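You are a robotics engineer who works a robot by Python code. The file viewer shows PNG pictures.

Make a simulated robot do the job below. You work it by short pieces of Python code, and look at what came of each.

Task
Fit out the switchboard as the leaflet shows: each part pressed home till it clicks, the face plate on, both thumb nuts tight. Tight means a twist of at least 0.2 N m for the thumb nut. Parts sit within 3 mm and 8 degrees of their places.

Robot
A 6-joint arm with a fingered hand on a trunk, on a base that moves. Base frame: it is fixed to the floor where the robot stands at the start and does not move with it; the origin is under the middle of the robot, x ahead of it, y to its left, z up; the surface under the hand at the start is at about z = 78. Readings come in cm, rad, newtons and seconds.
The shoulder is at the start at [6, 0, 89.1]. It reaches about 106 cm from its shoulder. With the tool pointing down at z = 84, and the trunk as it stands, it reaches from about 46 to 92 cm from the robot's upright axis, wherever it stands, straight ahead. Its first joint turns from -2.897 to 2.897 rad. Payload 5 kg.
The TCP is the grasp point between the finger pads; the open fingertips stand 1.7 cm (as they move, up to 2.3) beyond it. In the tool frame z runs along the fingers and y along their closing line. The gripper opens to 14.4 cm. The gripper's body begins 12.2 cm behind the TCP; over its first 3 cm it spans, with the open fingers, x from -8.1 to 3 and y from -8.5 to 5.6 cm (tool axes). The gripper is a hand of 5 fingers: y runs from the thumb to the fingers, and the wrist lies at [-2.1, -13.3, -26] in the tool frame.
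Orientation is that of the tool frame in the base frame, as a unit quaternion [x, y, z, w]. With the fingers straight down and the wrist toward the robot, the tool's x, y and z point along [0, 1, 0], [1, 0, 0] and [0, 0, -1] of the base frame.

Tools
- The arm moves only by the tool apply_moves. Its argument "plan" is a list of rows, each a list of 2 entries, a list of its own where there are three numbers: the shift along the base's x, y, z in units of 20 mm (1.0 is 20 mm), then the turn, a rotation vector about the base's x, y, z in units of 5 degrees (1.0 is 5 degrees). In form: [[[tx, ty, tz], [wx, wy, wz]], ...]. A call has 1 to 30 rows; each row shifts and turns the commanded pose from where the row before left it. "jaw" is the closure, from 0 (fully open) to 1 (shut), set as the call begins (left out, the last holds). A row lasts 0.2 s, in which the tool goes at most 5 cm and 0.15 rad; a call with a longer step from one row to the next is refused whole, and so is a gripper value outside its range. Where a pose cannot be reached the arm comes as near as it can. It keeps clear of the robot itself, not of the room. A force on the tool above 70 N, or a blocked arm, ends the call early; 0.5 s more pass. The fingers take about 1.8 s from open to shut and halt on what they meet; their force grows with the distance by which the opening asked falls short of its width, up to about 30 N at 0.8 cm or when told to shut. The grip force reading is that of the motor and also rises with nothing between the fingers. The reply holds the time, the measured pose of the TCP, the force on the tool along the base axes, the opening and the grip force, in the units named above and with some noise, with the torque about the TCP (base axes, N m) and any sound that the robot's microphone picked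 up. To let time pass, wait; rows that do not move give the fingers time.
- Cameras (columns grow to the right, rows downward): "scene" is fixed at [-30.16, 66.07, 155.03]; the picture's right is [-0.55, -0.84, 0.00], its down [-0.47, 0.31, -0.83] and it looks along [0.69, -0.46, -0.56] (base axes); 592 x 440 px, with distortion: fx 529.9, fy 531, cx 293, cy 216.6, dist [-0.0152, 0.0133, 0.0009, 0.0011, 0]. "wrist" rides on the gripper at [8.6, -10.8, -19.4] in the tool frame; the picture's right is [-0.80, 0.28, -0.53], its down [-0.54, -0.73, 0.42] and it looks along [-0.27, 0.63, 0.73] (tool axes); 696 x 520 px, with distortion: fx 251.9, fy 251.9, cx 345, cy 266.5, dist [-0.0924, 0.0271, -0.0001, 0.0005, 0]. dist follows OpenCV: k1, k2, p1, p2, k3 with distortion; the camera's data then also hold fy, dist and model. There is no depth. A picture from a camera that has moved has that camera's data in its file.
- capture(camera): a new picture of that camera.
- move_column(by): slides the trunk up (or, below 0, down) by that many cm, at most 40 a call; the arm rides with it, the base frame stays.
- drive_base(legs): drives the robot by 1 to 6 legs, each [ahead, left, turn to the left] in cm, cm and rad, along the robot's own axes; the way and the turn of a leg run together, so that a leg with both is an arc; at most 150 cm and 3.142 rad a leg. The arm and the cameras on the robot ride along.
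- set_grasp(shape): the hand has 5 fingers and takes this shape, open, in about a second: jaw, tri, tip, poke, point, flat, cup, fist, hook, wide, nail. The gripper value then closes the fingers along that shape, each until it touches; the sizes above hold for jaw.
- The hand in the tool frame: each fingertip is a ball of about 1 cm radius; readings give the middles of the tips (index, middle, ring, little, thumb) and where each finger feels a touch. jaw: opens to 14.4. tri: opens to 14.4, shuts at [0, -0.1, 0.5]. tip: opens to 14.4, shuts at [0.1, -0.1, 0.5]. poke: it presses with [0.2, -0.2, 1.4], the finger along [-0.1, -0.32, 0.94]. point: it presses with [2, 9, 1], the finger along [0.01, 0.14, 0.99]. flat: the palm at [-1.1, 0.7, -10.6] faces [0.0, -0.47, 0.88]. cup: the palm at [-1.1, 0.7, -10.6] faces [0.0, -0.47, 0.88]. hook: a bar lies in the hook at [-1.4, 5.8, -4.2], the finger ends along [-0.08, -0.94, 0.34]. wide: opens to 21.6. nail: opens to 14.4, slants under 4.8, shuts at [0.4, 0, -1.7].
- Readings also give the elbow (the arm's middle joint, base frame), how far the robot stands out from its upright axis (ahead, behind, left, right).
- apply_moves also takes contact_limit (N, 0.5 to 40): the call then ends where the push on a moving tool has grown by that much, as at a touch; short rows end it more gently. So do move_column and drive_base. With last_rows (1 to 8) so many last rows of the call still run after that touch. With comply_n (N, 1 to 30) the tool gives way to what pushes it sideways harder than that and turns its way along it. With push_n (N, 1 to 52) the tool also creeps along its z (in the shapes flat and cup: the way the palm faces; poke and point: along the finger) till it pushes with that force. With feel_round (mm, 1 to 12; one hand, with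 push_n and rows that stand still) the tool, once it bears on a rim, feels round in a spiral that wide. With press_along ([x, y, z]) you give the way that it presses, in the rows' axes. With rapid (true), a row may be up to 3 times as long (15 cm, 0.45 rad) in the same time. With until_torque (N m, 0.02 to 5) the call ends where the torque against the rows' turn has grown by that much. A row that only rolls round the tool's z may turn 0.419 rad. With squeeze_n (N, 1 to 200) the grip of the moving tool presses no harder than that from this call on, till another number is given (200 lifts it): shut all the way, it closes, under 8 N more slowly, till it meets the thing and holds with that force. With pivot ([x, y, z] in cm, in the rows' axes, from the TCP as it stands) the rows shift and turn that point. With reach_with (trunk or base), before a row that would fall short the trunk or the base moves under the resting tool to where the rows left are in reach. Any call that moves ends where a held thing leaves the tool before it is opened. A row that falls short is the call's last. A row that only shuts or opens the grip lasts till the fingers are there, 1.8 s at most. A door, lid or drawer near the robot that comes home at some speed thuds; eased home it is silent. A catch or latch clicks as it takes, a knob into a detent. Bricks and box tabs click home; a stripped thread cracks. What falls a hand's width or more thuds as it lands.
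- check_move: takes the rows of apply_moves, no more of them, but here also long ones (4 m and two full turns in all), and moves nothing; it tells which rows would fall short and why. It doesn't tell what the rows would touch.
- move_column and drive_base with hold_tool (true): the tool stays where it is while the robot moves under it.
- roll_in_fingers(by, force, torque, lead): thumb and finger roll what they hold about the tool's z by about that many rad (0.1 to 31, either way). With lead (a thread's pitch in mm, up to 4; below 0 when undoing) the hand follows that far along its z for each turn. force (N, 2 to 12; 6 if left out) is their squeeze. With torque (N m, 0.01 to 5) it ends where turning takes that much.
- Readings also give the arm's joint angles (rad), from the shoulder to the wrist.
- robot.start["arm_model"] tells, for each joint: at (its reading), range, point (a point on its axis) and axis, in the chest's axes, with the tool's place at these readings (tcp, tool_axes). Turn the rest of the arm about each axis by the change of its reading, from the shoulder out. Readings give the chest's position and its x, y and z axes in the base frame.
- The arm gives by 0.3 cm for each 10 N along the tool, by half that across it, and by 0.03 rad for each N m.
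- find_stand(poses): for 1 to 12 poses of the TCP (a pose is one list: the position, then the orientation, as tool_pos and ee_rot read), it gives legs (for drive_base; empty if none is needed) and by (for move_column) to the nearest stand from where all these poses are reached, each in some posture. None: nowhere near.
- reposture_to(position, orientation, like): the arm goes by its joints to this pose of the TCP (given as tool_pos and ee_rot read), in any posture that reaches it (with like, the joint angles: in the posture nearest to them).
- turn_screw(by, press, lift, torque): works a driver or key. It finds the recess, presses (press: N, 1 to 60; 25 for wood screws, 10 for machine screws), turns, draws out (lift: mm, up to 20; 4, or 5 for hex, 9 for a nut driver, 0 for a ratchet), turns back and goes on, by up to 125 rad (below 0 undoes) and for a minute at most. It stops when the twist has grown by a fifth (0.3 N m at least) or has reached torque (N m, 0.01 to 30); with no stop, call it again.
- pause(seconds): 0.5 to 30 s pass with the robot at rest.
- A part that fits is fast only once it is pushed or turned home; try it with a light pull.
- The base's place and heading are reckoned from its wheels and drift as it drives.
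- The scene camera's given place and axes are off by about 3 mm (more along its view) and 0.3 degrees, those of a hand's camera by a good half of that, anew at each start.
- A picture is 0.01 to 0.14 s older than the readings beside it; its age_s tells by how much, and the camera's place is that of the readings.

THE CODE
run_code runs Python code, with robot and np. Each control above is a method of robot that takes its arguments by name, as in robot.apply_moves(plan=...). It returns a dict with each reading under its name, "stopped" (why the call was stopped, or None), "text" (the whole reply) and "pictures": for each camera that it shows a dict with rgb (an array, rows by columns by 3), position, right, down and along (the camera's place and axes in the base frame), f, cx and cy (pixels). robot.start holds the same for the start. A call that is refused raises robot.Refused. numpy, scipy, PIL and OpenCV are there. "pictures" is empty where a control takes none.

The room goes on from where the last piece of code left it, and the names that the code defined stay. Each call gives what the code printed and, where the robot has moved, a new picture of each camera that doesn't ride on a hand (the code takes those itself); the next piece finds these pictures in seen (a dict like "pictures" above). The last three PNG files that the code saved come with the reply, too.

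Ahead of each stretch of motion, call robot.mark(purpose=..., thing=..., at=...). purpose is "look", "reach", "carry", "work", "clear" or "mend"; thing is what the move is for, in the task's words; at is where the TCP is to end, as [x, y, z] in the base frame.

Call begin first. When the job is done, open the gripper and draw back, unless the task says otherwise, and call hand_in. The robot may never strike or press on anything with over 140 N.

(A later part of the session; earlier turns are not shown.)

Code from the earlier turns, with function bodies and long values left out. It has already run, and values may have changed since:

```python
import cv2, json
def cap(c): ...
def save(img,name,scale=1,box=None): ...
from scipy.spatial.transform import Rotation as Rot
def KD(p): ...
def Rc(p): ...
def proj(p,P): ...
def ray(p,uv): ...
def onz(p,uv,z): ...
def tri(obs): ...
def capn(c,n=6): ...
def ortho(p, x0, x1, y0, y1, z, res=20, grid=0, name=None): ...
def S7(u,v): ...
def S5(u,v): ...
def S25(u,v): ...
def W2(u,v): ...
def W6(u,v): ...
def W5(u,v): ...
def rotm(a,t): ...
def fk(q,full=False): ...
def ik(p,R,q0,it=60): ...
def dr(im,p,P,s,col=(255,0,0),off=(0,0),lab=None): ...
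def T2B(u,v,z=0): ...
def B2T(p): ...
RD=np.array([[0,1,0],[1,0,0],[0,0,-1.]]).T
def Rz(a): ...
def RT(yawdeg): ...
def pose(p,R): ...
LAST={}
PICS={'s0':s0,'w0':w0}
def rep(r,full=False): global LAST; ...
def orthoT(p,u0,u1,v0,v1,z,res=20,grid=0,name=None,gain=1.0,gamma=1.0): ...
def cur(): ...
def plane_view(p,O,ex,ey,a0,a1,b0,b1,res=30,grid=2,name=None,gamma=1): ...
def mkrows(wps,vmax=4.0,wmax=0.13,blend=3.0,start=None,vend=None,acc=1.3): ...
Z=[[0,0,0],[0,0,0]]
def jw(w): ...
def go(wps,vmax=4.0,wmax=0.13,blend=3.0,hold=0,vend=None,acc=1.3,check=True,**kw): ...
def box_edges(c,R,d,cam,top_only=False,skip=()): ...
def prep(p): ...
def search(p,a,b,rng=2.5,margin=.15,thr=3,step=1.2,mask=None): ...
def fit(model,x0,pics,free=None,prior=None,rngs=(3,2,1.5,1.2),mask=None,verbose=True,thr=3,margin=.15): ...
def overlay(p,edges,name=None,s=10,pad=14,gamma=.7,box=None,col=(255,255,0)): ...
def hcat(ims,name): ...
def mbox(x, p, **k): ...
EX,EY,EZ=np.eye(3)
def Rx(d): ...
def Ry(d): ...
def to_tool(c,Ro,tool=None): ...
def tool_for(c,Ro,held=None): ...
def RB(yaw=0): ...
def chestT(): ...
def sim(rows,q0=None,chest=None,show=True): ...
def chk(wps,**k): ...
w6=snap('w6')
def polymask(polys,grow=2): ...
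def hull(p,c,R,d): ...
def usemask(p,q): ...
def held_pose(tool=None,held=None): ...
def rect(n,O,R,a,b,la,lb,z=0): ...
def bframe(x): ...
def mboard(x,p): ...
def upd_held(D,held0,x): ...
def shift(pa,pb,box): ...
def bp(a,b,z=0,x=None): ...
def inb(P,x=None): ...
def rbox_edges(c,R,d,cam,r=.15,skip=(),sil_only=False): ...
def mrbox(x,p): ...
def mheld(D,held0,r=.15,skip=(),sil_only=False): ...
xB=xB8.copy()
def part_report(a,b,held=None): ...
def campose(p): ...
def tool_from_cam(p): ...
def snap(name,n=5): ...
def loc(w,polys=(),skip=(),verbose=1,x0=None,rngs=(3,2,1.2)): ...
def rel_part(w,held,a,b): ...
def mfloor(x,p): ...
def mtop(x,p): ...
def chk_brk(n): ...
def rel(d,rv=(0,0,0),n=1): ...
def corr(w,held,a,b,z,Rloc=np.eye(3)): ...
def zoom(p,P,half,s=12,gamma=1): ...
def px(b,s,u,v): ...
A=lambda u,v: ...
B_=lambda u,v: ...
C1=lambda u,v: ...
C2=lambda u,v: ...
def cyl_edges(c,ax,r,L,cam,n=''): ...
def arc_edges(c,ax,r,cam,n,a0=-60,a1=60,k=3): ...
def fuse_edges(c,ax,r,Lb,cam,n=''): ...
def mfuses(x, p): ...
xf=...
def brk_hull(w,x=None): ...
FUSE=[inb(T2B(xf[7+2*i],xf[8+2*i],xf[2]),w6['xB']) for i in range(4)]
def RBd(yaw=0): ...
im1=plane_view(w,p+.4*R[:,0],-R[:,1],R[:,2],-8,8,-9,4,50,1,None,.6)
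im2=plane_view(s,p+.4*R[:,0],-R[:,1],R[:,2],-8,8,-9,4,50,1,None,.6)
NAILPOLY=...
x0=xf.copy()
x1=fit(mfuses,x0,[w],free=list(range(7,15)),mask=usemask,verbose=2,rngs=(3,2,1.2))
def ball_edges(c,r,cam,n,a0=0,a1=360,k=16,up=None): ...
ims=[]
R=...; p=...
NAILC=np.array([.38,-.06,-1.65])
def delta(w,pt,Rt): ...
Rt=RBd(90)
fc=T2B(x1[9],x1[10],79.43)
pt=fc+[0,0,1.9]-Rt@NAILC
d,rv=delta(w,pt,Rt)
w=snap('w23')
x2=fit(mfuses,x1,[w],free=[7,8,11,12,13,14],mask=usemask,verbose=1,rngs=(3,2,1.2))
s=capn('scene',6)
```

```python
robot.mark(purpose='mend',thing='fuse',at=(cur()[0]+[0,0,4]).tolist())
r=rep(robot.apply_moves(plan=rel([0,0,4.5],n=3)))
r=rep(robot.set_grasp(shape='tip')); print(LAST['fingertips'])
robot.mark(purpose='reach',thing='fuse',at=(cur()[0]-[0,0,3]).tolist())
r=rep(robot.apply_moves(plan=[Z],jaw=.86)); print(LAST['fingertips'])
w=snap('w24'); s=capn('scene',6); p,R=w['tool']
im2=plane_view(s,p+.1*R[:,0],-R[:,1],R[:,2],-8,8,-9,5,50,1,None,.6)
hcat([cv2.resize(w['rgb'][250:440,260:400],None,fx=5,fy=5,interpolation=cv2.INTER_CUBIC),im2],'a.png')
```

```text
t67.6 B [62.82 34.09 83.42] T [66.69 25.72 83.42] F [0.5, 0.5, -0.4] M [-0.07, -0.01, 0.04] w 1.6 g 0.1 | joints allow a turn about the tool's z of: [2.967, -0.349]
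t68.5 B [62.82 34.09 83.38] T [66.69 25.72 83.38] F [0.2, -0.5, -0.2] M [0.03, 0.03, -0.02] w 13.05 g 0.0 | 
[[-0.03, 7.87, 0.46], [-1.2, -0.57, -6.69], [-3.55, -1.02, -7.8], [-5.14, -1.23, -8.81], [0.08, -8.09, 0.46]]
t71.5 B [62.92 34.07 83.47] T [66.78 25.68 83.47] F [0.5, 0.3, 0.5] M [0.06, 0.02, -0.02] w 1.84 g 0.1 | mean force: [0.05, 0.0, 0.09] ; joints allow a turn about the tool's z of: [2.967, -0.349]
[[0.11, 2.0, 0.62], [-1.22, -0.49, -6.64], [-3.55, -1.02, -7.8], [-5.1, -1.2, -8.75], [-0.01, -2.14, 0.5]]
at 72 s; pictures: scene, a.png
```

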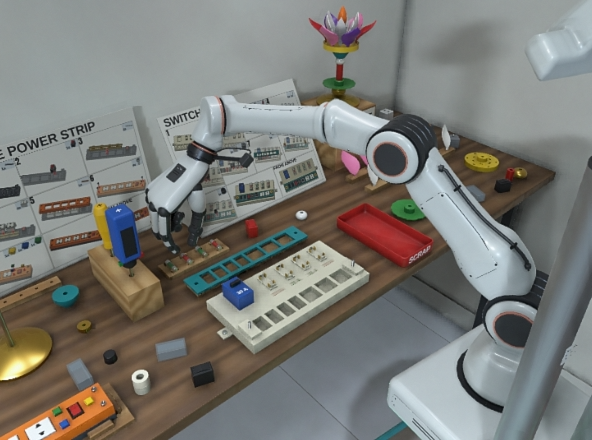

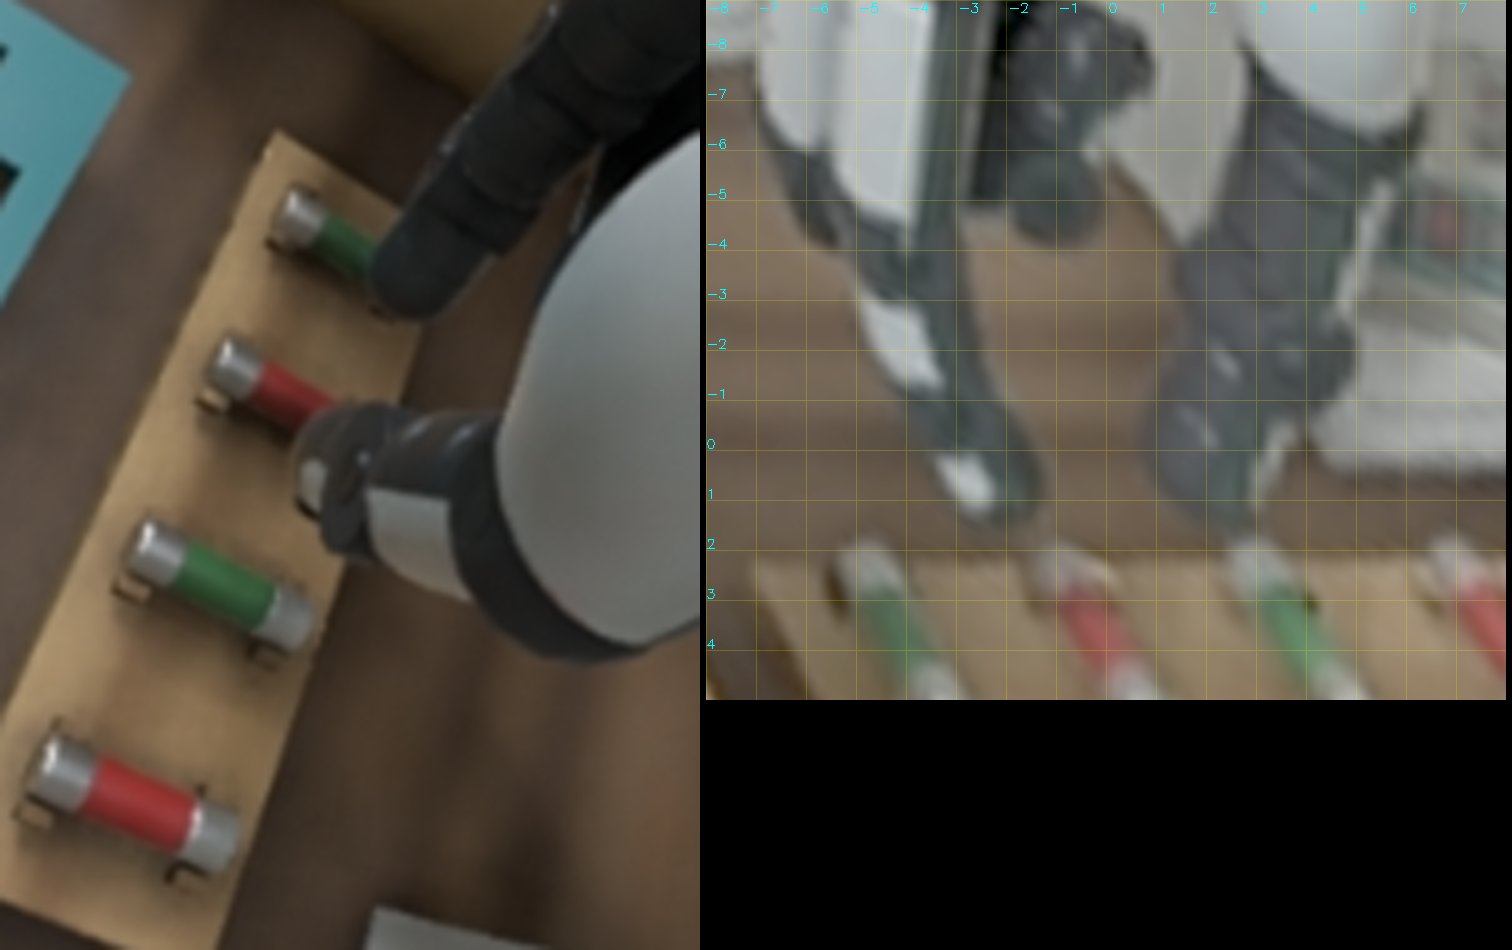

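```python
TIPPOLY=np.array([(664,610),(672,585),(700,540),(745,470),(815,400),(860,385),(960,405),(1392,590),(1392,1040),(1240,1040),(1210,960),(1080,900),(990,790),(935,700),(790,775),(735,770),(690,745),(645,725),(632,690),(645,662),(670,657),(715,660),(725,620),(745,590),(715,605),(690,630)])/2
PINC=np.array([.05,-.07,.56])
def see_fuses(w,x0,which,free=None):
    w['mask']=polymask([TIPPOLY],1); w['fi']=which
    def m(y,p):
        x=x0.copy(); x[7::2]+=y[0]; x[8::2]+=y[1]; return mfuses(x,p)
    y=fit(m,[0,0],[w],mask=usemask,verbose=1,rngs=(4,2.5,1.5,1.2)); x=x0.copy(); x[7::2]+=y[0]; x[8::2]+=y[1]; return x
xF=xf.copy(); xF[7:]=[66.40,29.52,66.39,25.58,66.40,21.57,66.42,17.56]
w=PICS['w24']; x1=see_fuses(w,xF,range(4)); print(x1[7:])
Rt=RBd(90); fc=T2B(x1[9],x1[10],79.43); pt=fc+[0,0,1.6]-Rt@PINC
d,rv=delta(w,pt,Rt); print(d,rv)
r=rep(robot.apply_moves(plan=rel(d,rv,2)+rel([0,0,-1.5],n=5),contact_limit=2.5))
w=snap('w25'); x2=see_fuses(w,x1,range(4)); print(x2[7:],B2T(w['tool'][0]))
overlay(w,mfuses(x2,w),'a.png',s=6,pad=25,gamma=.7);
```

```text
fit [0.143, 0.159] rms 0.39 med 0.20 n 103
[66.54 29.68 66.53 25.74 66.54 21.73 66.56 17.72]
[-0.32  0.02 -1.95] [-0.29  0.1   0.06]
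t73.8 B [62.48 34.04 80.74] T [66.34 25.71 80.74] F [-0.5, 0.3, 0.0] M [-0.02, 0.02, 0.0] w 1.9 g 0.1 | touch: [[0.48, 2.15, 1.83], -, -, -, -] ; joints allow a turn about the tool's z of: [2.967, -0.524] ; stopped in row 7: the force on the tool changed by as much as was asked; the commanded pose now lies on the row's line, as far along as the tool got
fit [-0.012, -0.042] rms 0.55 med 0.29 n 77
[66.53 29.64 66.52 25.7  66.53 21.69 66.55 17.68] [66.49 25.67 80.82]
at 74 s; pictures: scene, a.png
```

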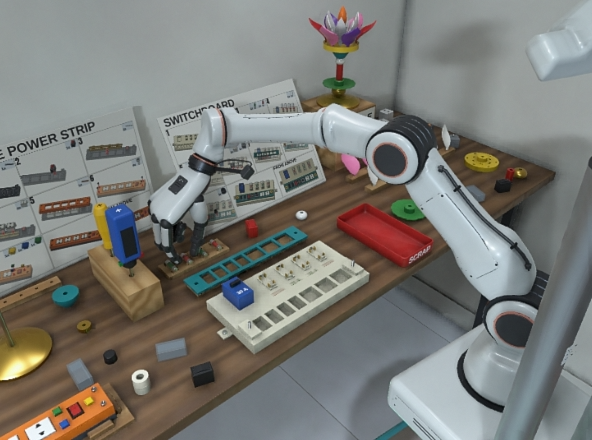

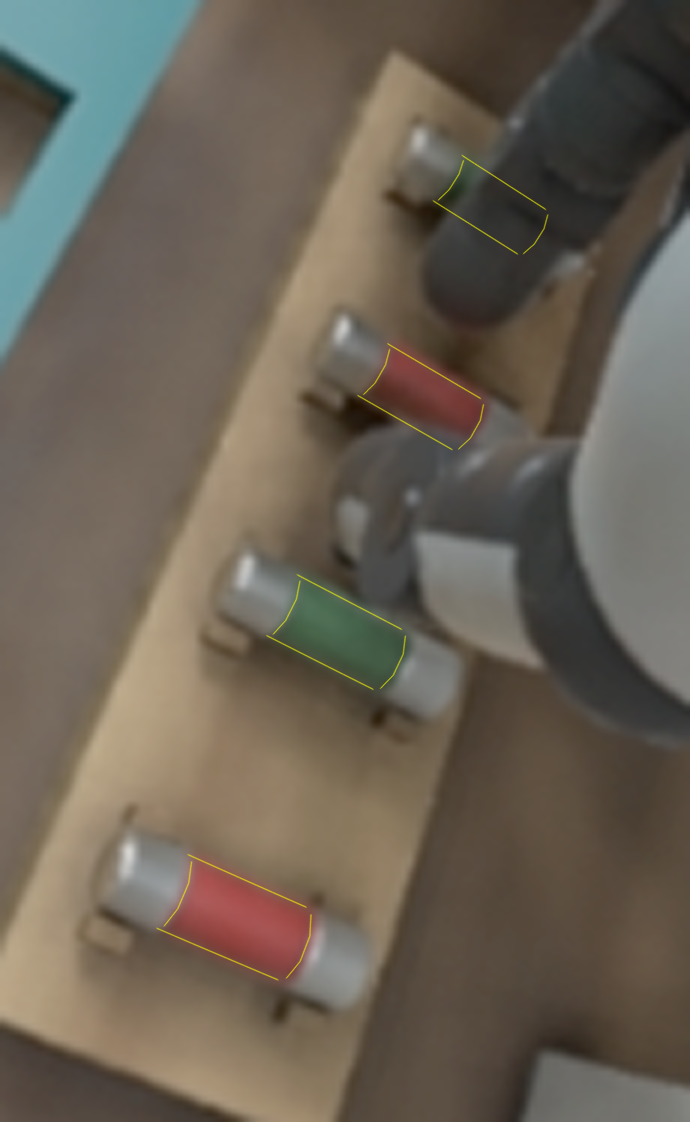

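```python
r=rep(robot.apply_moves(plan=[Z]*4,jaw=1.0,squeeze_n=6,push_n=2)); print(LAST['fingertips'])
w=snap('w26'); im1=zoom(w,w['tool'][0]+[0,0,-1.3],(45,45),8,.7)[0]
robot.mark(purpose='carry',thing='fuse',at=bp(4.15,2.9,2.2).tolist())
r=rep(robot.apply_moves(plan=rel([0,0,2.4],n=3))); print(LAST['fingertips'])
w=snap('w27'); im2=zoom(w,w['tool'][0]+[0,0,-1.3],(45,45),8,.7)[0]
hcat([im1,im2],'a.png')
```

```text
t75.8 B [62.65 34.1  80.86] T [66.52 25.75 80.86] F [0.6, -1.4, 1.1] M [0.03, -0.03, -0.02] w 0.0 g 5.3 | mean force: [0.18, -0.17, 2.16] ; touch: [[0.15, 0.24, 1.04], -, -, -, [-0.03, -0.53, 0.98]] ; joints allow a turn about the tool's z of: [2.967, -0.524]
[[0.21, 0.86, 0.63], [-1.22, -0.49, -7.9], [-3.45, -0.94, -8.78], [-5.18, -0.9, -9.64], [-0.03, -1.17, 0.39]]
t76.8 B [62.47 34.22 83.33] T [66.36 25.89 83.33] F [0.0, -0.6, 1.0] M [0.03, 0.0, 0.02] w 0.0 g 6.0 | joints allow a turn about the tool's z of: [2.967, -0.349]
[[0.18, 0.68, 0.49], [-1.22, -0.31, -8.15], [-3.46, -0.56, -9.23], [-5.24, -0.75, -9.86], [0.17, -0.95, 0.29]]
at 77 s; pictures: scene, a.png
```

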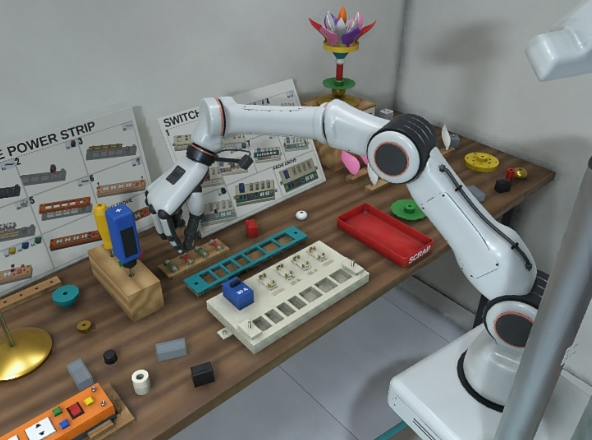

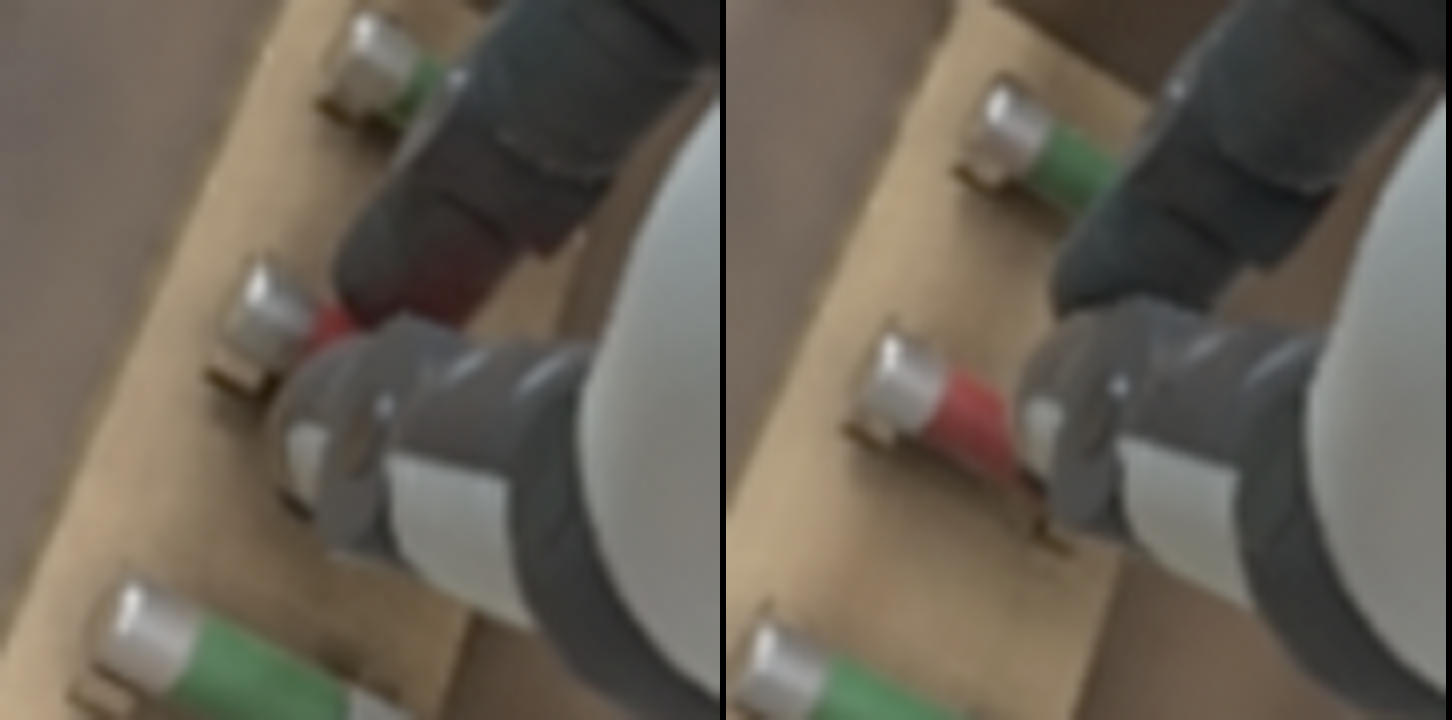

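```python
robot.mark(purpose='mend',thing='fuse',at=T2B(66.5,25.7,80.6).tolist())
w=PICS['w27']; Rt=RBd(0); fc=T2B(x2[9],x2[10],79.43)
def go_from(w,wps,**k):
    # like go(), but starts from the tool pose of the picture
    kw={a:k.pop(a) for a in list(k) if a not in('vmax','wmax','blend','vend','acc')}
    rows=mkrows(wps,start=w['tool'],**k)+[Z]*kw.pop('hold',0); assert len(rows)<=30,len(rows)
    c=robot.check_move(plan=rows)
    if 'every row is in reach' not in c['text']: print('CHECK:',c['text']); raise RuntimeError('check')
    return rep(robot.apply_moves(plan=rows,**kw))
go_from(w,[(fc+[0,0,2.9]-Rt@PINC,Rt)],jaw=jw(4.2),squeeze_n=200,wmax=.145,acc=2)
print(LAST['fingertips'])
w=snap('w28'); save(w,'a.png',2)
TIPPOLY4=np.array([(664,590),(672,565),(700,520),(745,460),(815,400),(860,385),(960,405),(1392,590),(1392,1040),(1240,1040),(1210,960),(1080,900),(990,790),(935,700),(790,795),(735,790),(690,765),(640,745),(622,710),(635,682),(670,677),(712,680),(725,620),(745,580),(715,590),(690,612)])/2
def see_fuses(w,x0,which,poly=TIPPOLY4):
    w['mask']=polymask([poly],1); w['fi']=which
    def m(y,p):
        x=x0.copy(); x[7::2]+=y[0]; x[8::2]+=y[1]; return mfuses(x,p)
    y=fit(m,[0,0],[w],mask=usemask,verbose=1,rngs=(4,2.5,1.5,1.2)); x=x0.copy(); x[7::2]+=y[0]; x[8::2]+=y[1]; return x
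x1=see_fuses(w,x2,(0,1)); print(x1[7:],B2T(w['tool'][0]))
x3=fit(mfuses,x1,[w],free=[7,8,9,10],mask=usemask,verbose=2,rngs=(2,1.2))
overlay(w,mfuses(x3,w),'b.png',s=8,pad=30,gamma=.7);
```

```text
t79.7 B [62.69 34.08 82.7 ] T [66.56 25.72 82.7 ] F [-0.4, 0.3, -1.3] M [0.0, 0.03, 0.0] w 4.04 g 0.1 | joints allow a turn about the tool's z of: [1.396, -1.92]
[[0.0, 3.11, 0.62], [-1.23, -0.63, -6.68], [-3.52, -1.06, -7.8], [-5.19, -1.19, -8.68], [0.02, -3.28, 0.46]]
fit [-0.109, -0.088] rms 0.35 med 0.30 n 59
[66.42 29.55 66.41 25.61 66.42 21.6  66.44 17.59] [66.5  25.72 82.83]
fit [0.0, 0.0, 79.433, 0.45, 0.0, 0.472, 1.871, 66.428, 29.562, 66.408, 25.595, 66.422, 21.598, 66.442, 17.588] rms 0.33 med 0.27 n 59
{(0, 'f0s-1'): (0.27, 10), (0, 'f0s+1'): (-0.17, 10), (0, 'f0a0'): (0.41, 2), (0, 'f0a1'): (0.42, 2), (0, 'f0a2'): (0.44, 2), (0, 'f0b0'): (-0.34, 2), (0, 'f0b1'): (-0.52, 2), (0, 'f0b2'): (-0.25, 2), (0, 'f1s-1'): (-0.07, 9), (0, 'f1s+1'): (0.06, 7), (0, 'f1a0'): (0.24, 2), (0, 'f1a1'): (0.12, 2), (0, 'f1a2'): (0.25, 2), (0, 'f1b0'): (-0.13, 2), (0, 'f1b1'): (-0.63, 2), (0, 'f1b2'): (-0.56, 1)}
at 80 s; pictures: scene, a.png, b.png
```

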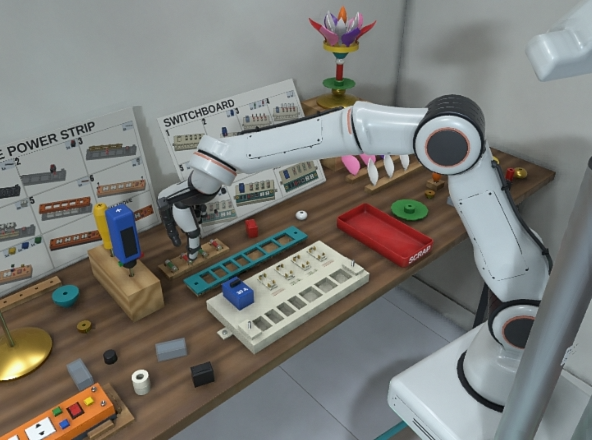

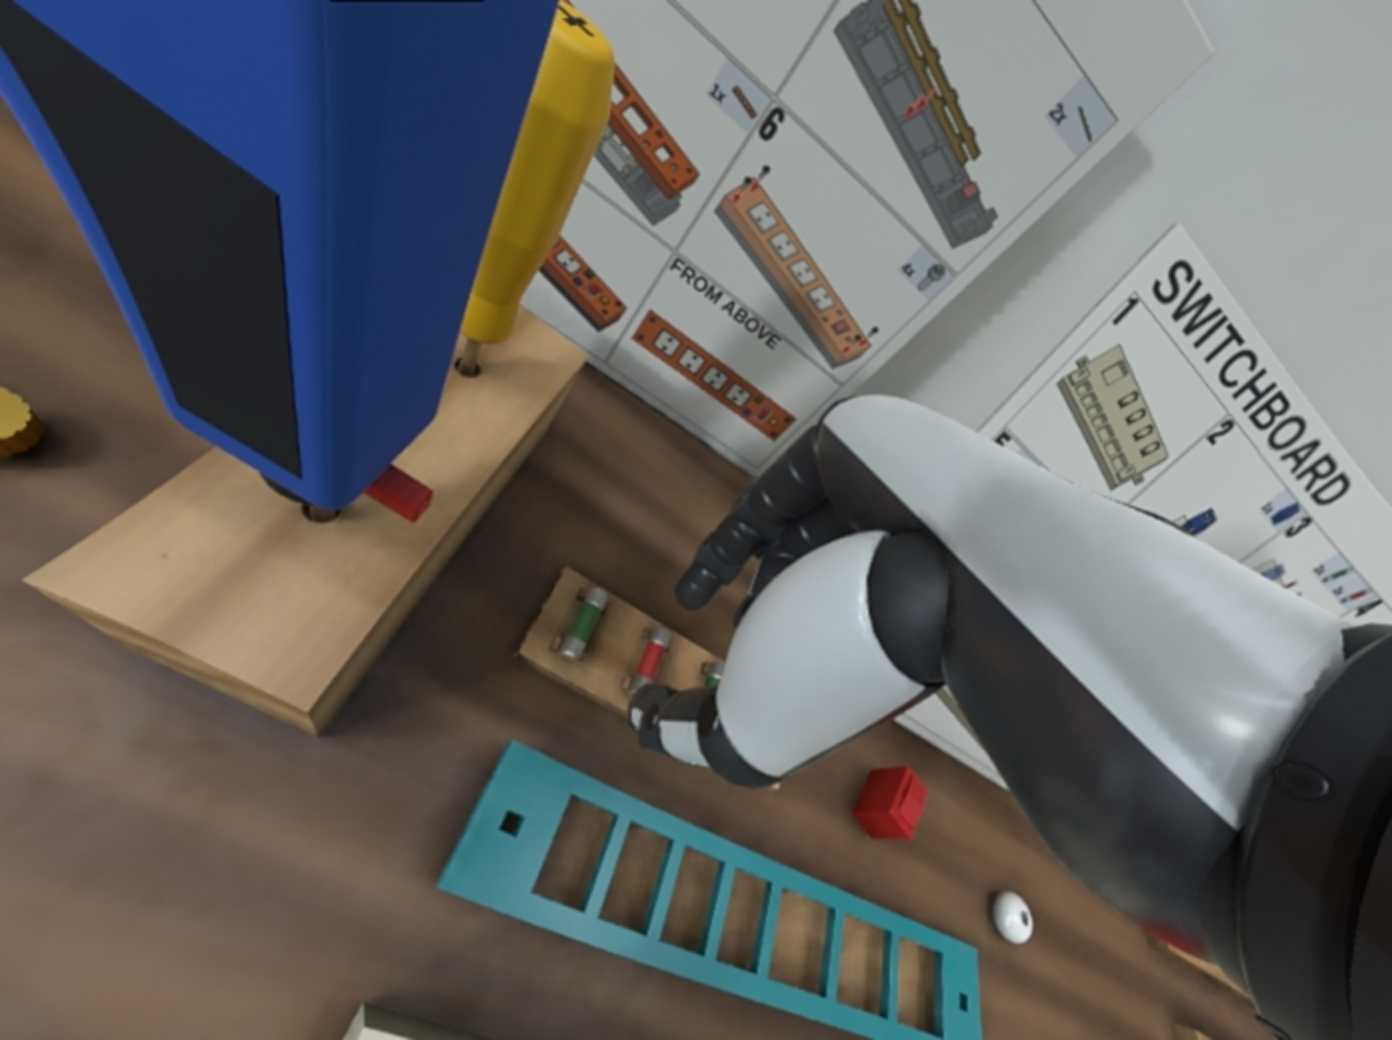

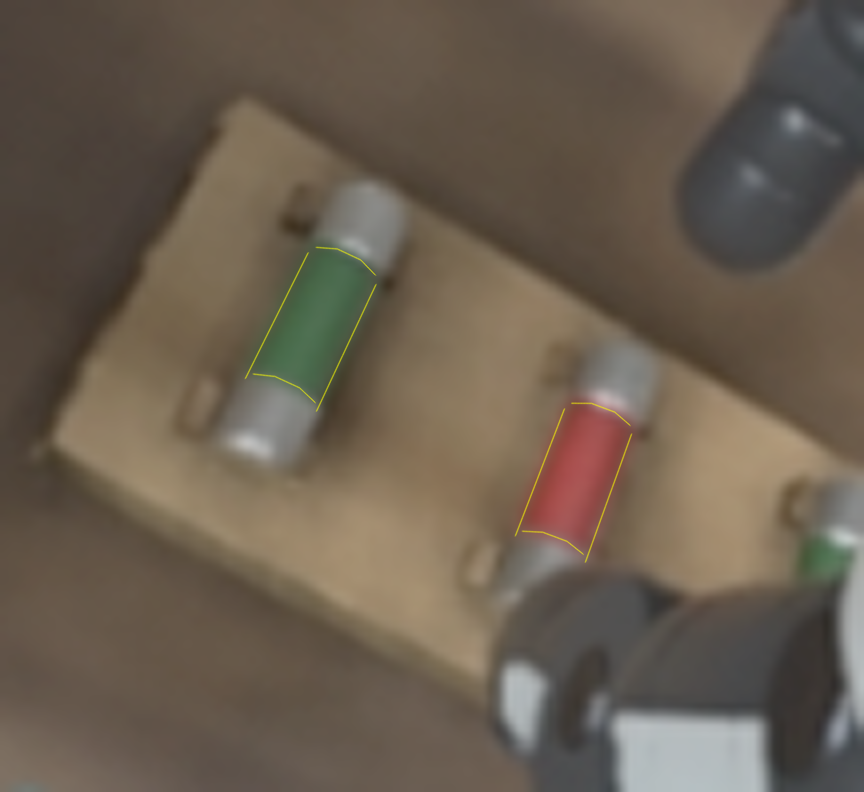

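```python
PINC=np.array([.04,-.08,.5])
robot.mark(purpose='reach',thing='fuse',at=T2B(66.5,25.6,80.6).tolist())
w=PICS['w28']; Rt=RBd(0); fc=T2B(x3[9],x3[10],79.43); d,rv=delta(w,fc+[0,0,.6]-Rt@PINC,Rt); print(d,rv)
r=rep(robot.apply_moves(plan=rel(d*[1,1,.5],rv,2)+rel(d*[0,0,.5],n=3),contact_limit=3))
w=snap('w29'); x4=see_fuses(w,x3,(0,1)); p,R=w['tool']; print('fuse in tool',R.T@(T2B(x4[9],x4[10],79.43)-p))
overlay(w,mfuses(x4,w),'b.png',s=8,pad=30,gamma=.7);
```

```text
[ 0.01 -0.16 -2.3 ] [-0.27 -0.27  0.  ]
t81.7 B [62.74 33.87 80.43] T [66.58 25.51 80.43] F [-0.3, -0.1, 0.3] M [0.05, -0.01, 0.01] w 4.04 g 0.0 | joints allow a turn about the tool's z of: [1.396, -0.349]
fit [0.052, -0.108] rms 0.38 med 0.29 n 64
fuse in tool [-0.01 -0.07  1.04]
at 82 s; pictures: scene, b.png
```

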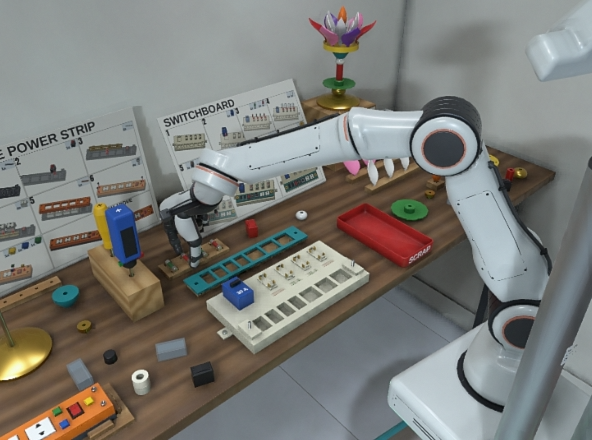

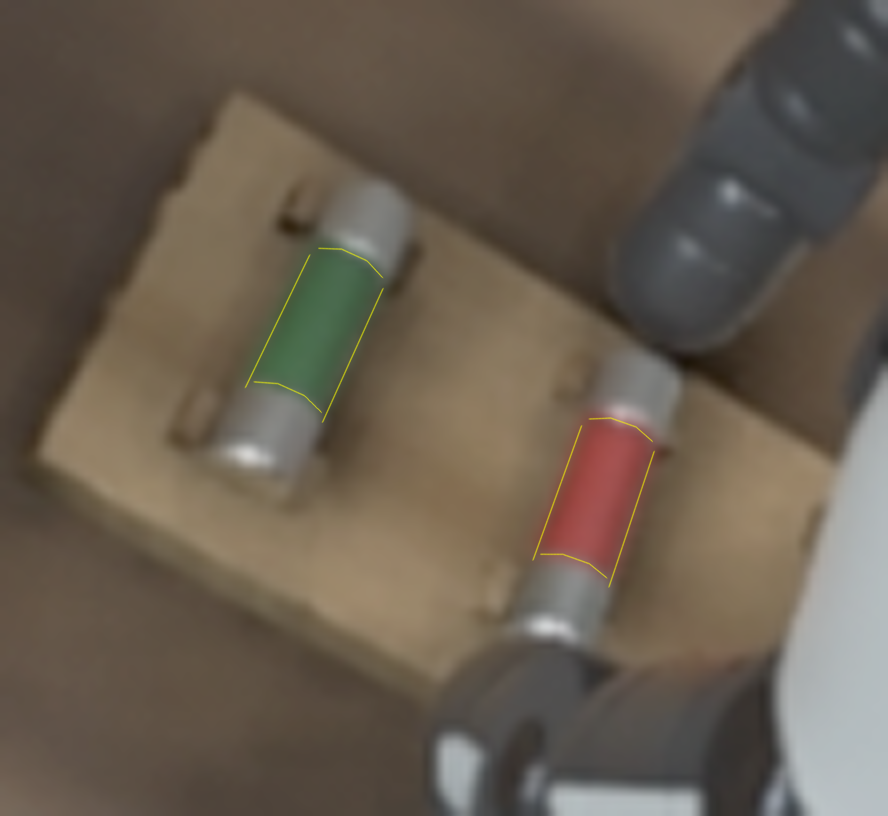

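```python
r=rep(robot.apply_moves(plan=[Z],jaw=1.0,squeeze_n=8)); print(LAST['fingertips'])
w=snap('w30'); x5=see_fuses(w,x4,(0,)); w['fi']=(1,); x5=fit(mfuses,x5,[w],free=[9,10],mask=usemask,verbose=1,rngs=(2,1.2)); p,R=w['tool']; print('fuse in tool',R.T@(T2B(x5[9],x5[10],79.43)-p))
w['fi']=(0,1); overlay(w,mfuses(x5,w),'b.png',s=8,pad=30,gamma=.7);
```

```text
t82.8 B [62.74 33.89 80.48] T [66.58 25.53 80.48] F [-1.0, 0.6, 0.2] M [-0.04, -0.01, 0.01] w 3.1 g 8.0 | mean force: [0.05, 0.1, 0.9] ; touch: [[0.0, 1.87, 0.7], -, -, -, [0.04, -2.08, 0.53]] ; joints allow a turn about the tool's z of: [1.396, -0.349]
[[-0.06, 2.5, 0.6], [-1.23, -0.66, -7.43], [-3.5, -0.96, -8.39], [-5.12, -1.1, -9.27], [-0.01, -2.92, 0.43]]
fit [-0.011, 0.023] rms 0.40 med 0.33 n 32
fit [0.0, 0.0, 79.433, 0.45, 0.0, 0.472, 1.871, 66.469, 29.478, 66.602, 25.435, 66.463, 21.514, 66.483, 17.504] rms 0.31 med 0.11 n 30
fuse in tool [-0.08  0.08  1.09]
at 83 s; pictures: scene, b.png
```

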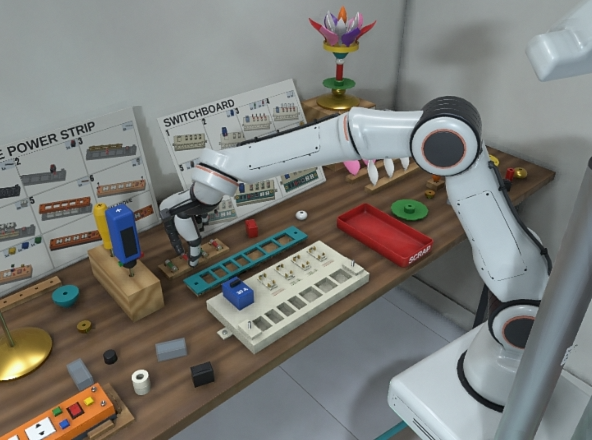

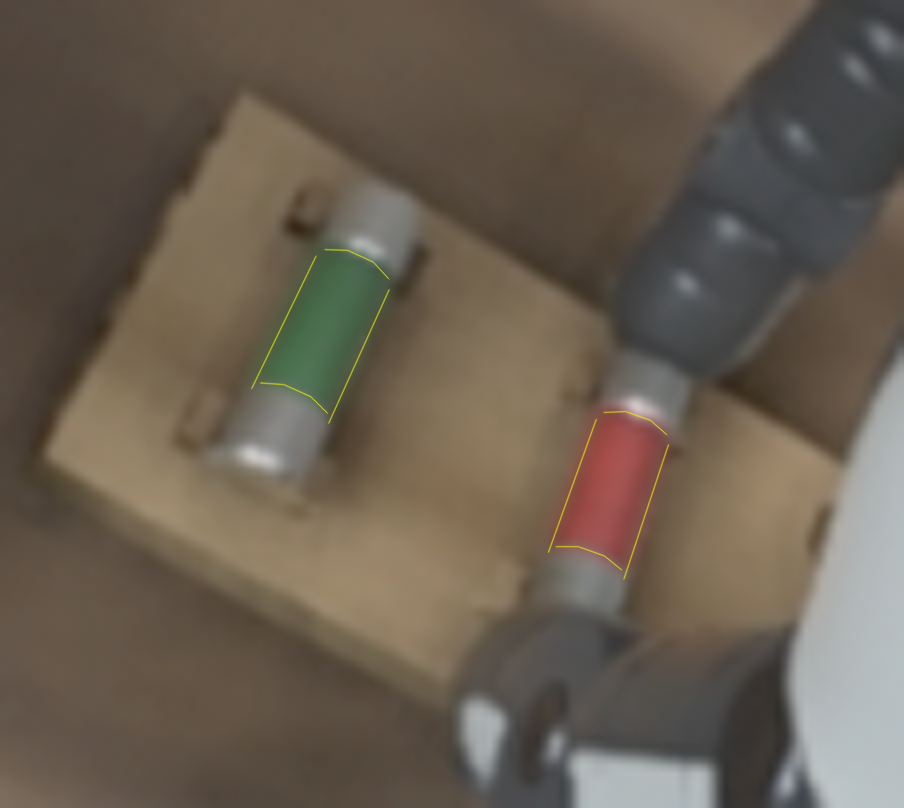

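```python
def brass_centroid(w,P,rad=5):
    uv=proj(w,P)[0]; x0,y0=int(round(uv[0])),int(round(uv[1])); a=w['rgb'][y0-rad:y0+rad+1,x0-rad:x0+rad+1].astype(float)
    sc=np.clip((a[...,0]-a[...,2])/(a.sum(-1)+30)*3-.3,0,None); Y,X=np.mgrid[-rad:rad+1,-rad:rad+1]; sc*=X**2+Y**2<=rad**2
    return np.array([x0+(sc*X).sum()/sc.sum(),y0+(sc*Y).sum()/sc.sum()])
O,Rb=bframe(w6['xB'])
for k in range(4):
    Q=[]
    for i in(-1,1):
        for j in(-1,1):
            P=O+Rb@[4.17+i*1.51,2.89-4.8*k+j*.71,.8]; Q.append(inb(onz(w6,brass_centroid(w6,P,7),P[2])[0],w6['xB']))
    print(k,np.mean(Q,0),np.ptp(Q,axis=0))
HOLD=[(4.15,2.9-4.8*k) for k in range(4)]
FH=(np.array([.03,-.06,.85]),RD.T)   # fuse centre and axes in the tool frame
w=PICS['w30']; p,R=w['tool']
pt,Rt=tool_for(bp(*HOLD[0],2.6),bframe(xB)[1],FH)
robot.mark(purpose='carry',thing='fuse',at=(pt-[0,0,1.7]).tolist())
go_from(w,[(p+[0,0,4.5],R),(pt+T2B(1,0,2.5),Rt),(pt,Rt)],blend=3,vmax=3.5)
w=snap('w31'); x=loc(w,[brk_hull(w)]); 
im=overlay(w,mboard(x,w),None,s=4,gamma=1.1,col=(255,0,0),box=(220,250,460,520)); im2=zoom(w,w['tool'][0]+[0,0,-1.5],(36,45),10,.9)[0]; hcat([im,im2],'a.png')
```

```text
0 [4.13 2.95 0.8 ] [3.05 1.37 0.  ]
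1 [ 4.15 -1.88  0.8 ] [3.02 1.36 0.  ]
2 [ 4.14 -6.69  0.8 ] [3.03 1.36 0.  ]
3 [  4.13 -11.48   0.8 ] [3.03 1.39 0.  ]
t85.3 B [44.66 23.22 83.85] T [47.28 17.27 83.85] F [0.2, 0.8, -0.1] M [0.04, 0.04, -0.01] w 3.32 g 7.8 | touch: [[-0.06, 1.77, 0.6], -, -, -, [0.08, -2.0, 0.43]] ; joints allow a turn about the tool's z of: [3.491, -0.175]
board seen [43.017, 14.542, 80.363, 0.149]
at 85 s; pictures: scene, a.png
```

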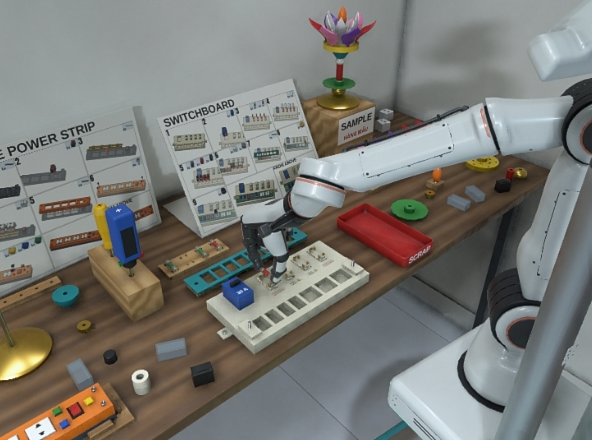

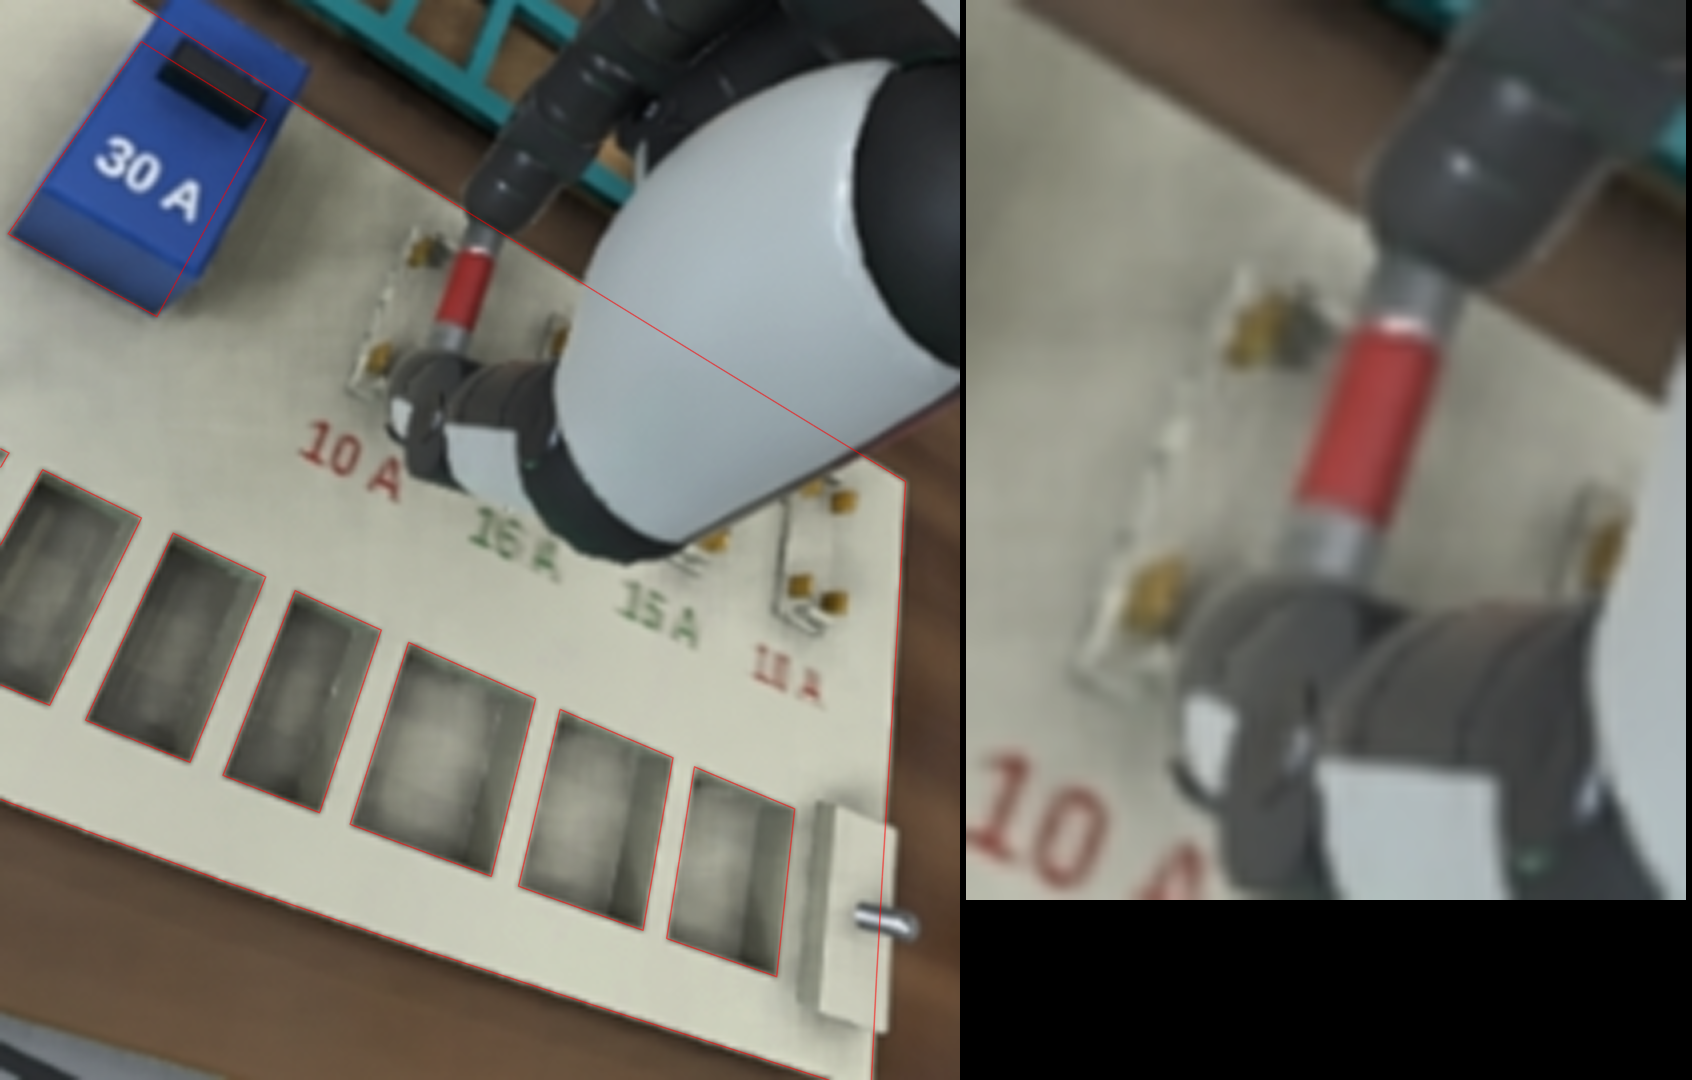

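```python
HOLD=[(4.14,2.92-4.8*k) for k in range(4)]
def fuse_in_hand(w,y,pitch=0,x0=(0,.8,0),verbose=1):
    def m(x,p):
        P,R=p['tool']; ax=Rz(np.radians(x[2]))@Rx(pitch)@EY
        return fuse_edges(P+R@np.array([x[0],y,x[1]]),R@ax,.475,1.9,p['position'])
    w['mask']=polymask([],1); x=fit(m,x0,[w],verbose=verbose,rngs=(3,2,1.2))
    return (np.array([x[0],y,x[1]]),Rz(np.radians(x[2]))@Rx(pitch)@RD.T),m(x,w)
w=PICS['w31']
for y in(-.11,-.06):
    FH,E=fuse_in_hand(w,y); rel_part(w,FH,*HOLD[0])
O,Rb=bframe(w['xB'])
for j in(-1,1): E+=rect('c',O,Rb,HOLD[0][0]+j*1.51,HOLD[0][1]+.69,.7,.25,1.15)
E+=rect('pl',O,Rb,*HOLD[0],4.6,1.9,.35)
overlay(w,E,'a.png',s=12,pad=14,gamma=.9);
```

```text
fit [0.099, 0.697, -0.165] rms 0.20 med 0.17 n 32
part-target [ 0.05 -0.02  2.72] rot [-0.21  0.03  0.08]
fit [0.059, 0.792, -0.386] rms 0.18 med 0.17 n 32
part-target [ 0.1  -0.06  2.62] rot [-0.21  0.03  0.3 ]
at 85 s; pictures: a.png
```

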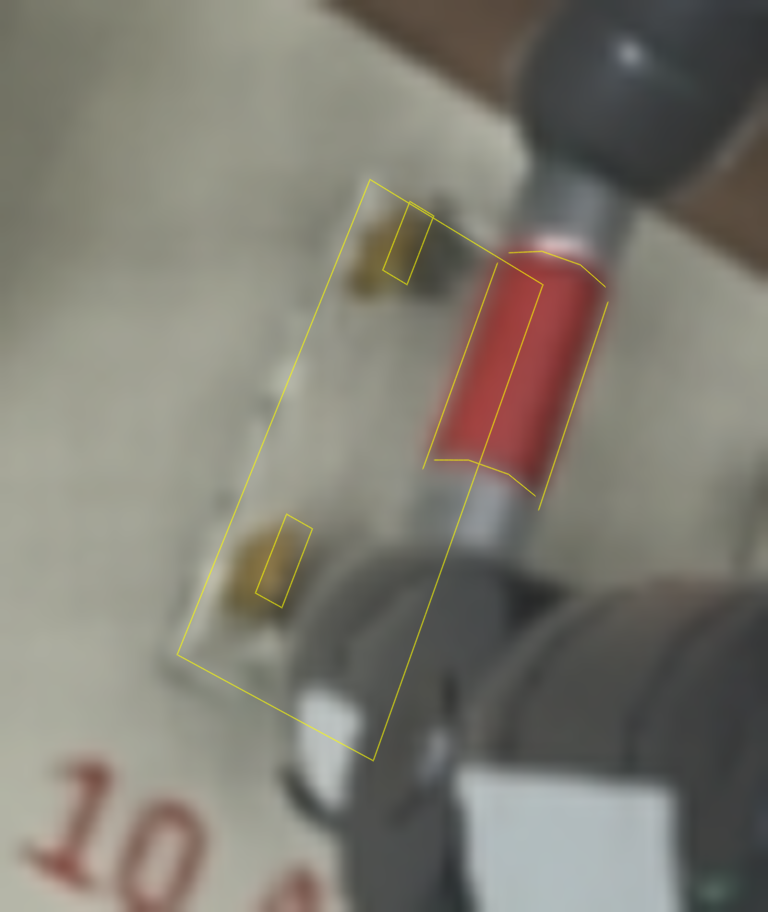

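```python
w=PICS['w31']; FH,E=fuse_in_hand(w,-.085)
d,rv=corr(w,FH,*HOLD[0],2.0); print(d,rv)
r=rep(robot.apply_moves(plan=rel(d,rv,2)+rel([0,0,-1.3],n=6),contact_limit=4))
w=snap('w32'); x=loc(w,[brk_hull(w)]); FH,E=fuse_in_hand(w,(LAST['touch'][0][1]+LAST['touch'][4][1])/2+.03); rel_part(w,FH,*HOLD[0])
overlay(w,E,'a.png',s=12,pad=24,gamma=.9);
```

```text
fit [0.079, 0.742, -0.291] rms 0.19 med 0.16 n 32
[-0.08  0.03 -0.67] [ 0.21  0.   -0.2 ]
t87.1 B [44.7  23.33 82.71] T [47.33 17.38 82.71] F [-0.3, 0.9, 1.5] M [0.04, -0.02, 0.0] w 3.34 g 8.1 | touch: [[0.08, 1.8, 0.57], -, -, -, [-0.02, -2.01, 0.53]] ; joints allow a turn about the tool's z of: [3.316, -0.175] ; stopped in row 6: the force on the tool changed by as much as was asked; the commanded pose now lies on the row's line, as far along as the tool got
board seen [43.141, 14.45, 80.366, 0.168]
fit [0.125, 0.777, -0.252] rms 0.27 med 0.27 n 32
part-target [0.04 0.06 1.62] rot [-0.15  0.02  0.13]
at 87 s; pictures: scene, a.png
```

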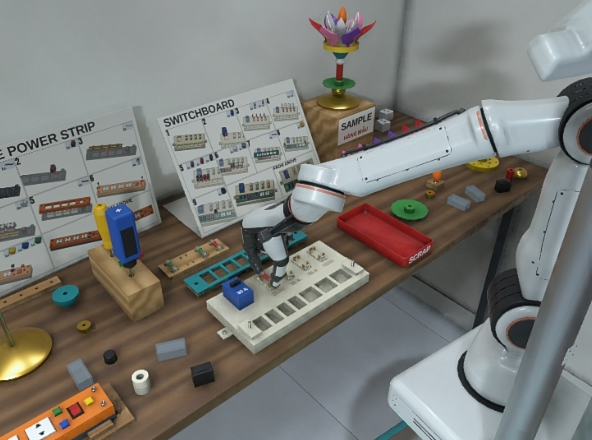

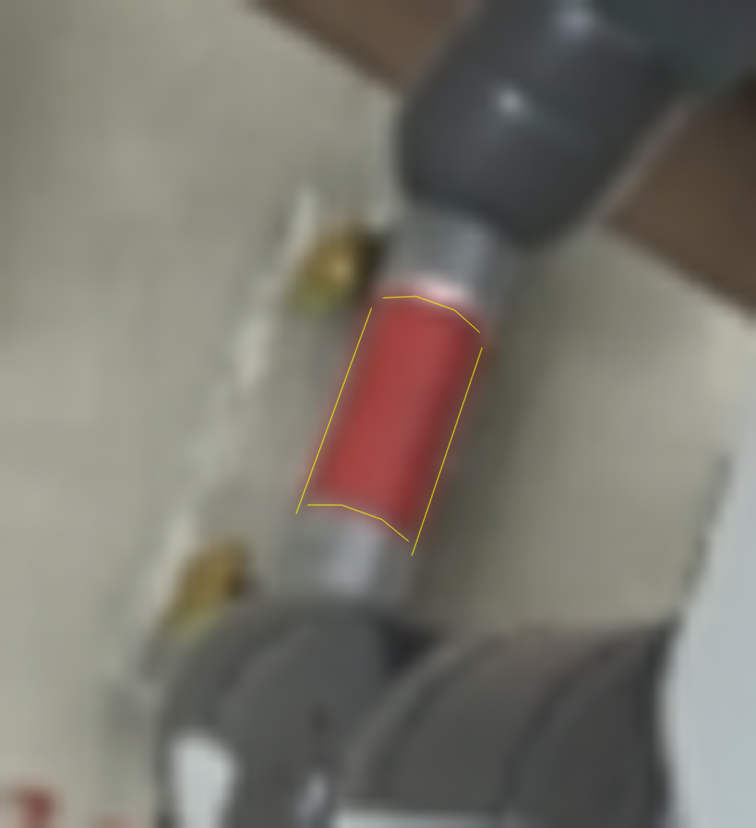

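```python
w=PICS['w22']; w['mask']=polymask([NAILPOLY,brk_hull(w)],3); w['skip']=('p0L','BL','kR','kN','kF','kL')
w['xB']=fit(mboard,xB,[w],free=[0,1],mask=usemask,verbose=1)
def holder_E(w,k,hs=.9,hc=1.15):
    O,Rb=bframe(w['xB']); a,b=HOLD[k]; E=box_edges(O+Rb@[a,b,0],Rb,[4.6,1.9,.35],w['position'])
    for i in(-1,1):
        E+=box_edges(O+Rb@[a+i*2.1,b,.35],Rb,[.2,1.0,hs-.35],w['position'])
        for j in(-1,1): E+=box_edges(O+Rb@[a+i*1.51,b+j*.69,.35],Rb,[.7,.2,hc-.35],w['position'])
    return E
w21=PICS['w21']
hcat([overlay(w,holder_E(w,0),s=11,box=(0,255,85,330),gamma=1.2,col=(255,0,0)),overlay(w,[],s=11,box=(0,255,85,330),gamma=1.2)],'a.png')
hcat([overlay(w21,holder_E(w21,2),s=14,pad=6,gamma=1.2,col=(255,0,0)),overlay(w21,holder_E(w21,2),s=14,pad=6,gamma=1.2,col=(200,200,180)),overlay(w6,holder_E(w6,0),s=10,pad=6,gamma=1.2,col=(255,0,0))],'b.png')
```

```text
Traceback (most recent call last):
  File "code58", line 3, in <module>
    w['xB']=fit(mboard,xB,[w],free=[0,1],mask=usemask,verbose=1)
            ~~~^^^^^^^^^^^^^^^^^^^^^^^^^^^^^^^^^^^^^^^^^^^^^^^^^
  File "code13", line 52, in fit
    s=search(p,a,b,rng,mask=mask,thr=thr,margin=margin)
  File "code13", line 28, in search
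    S=q[:,None,:]+o[None,:,None]*nr[:,None,:]+dt*t[:,None,:]
                  ~~~~~~~~~~~~~~^~~~~~~~~~~~~
numpy._core._exceptions._ArrayMemoryError: Unable to allocate 29.5 GiB for an array with shape (34771225, 57, 2) and data type float64
at 87 s; pictures: none, as the robot has not moved
```

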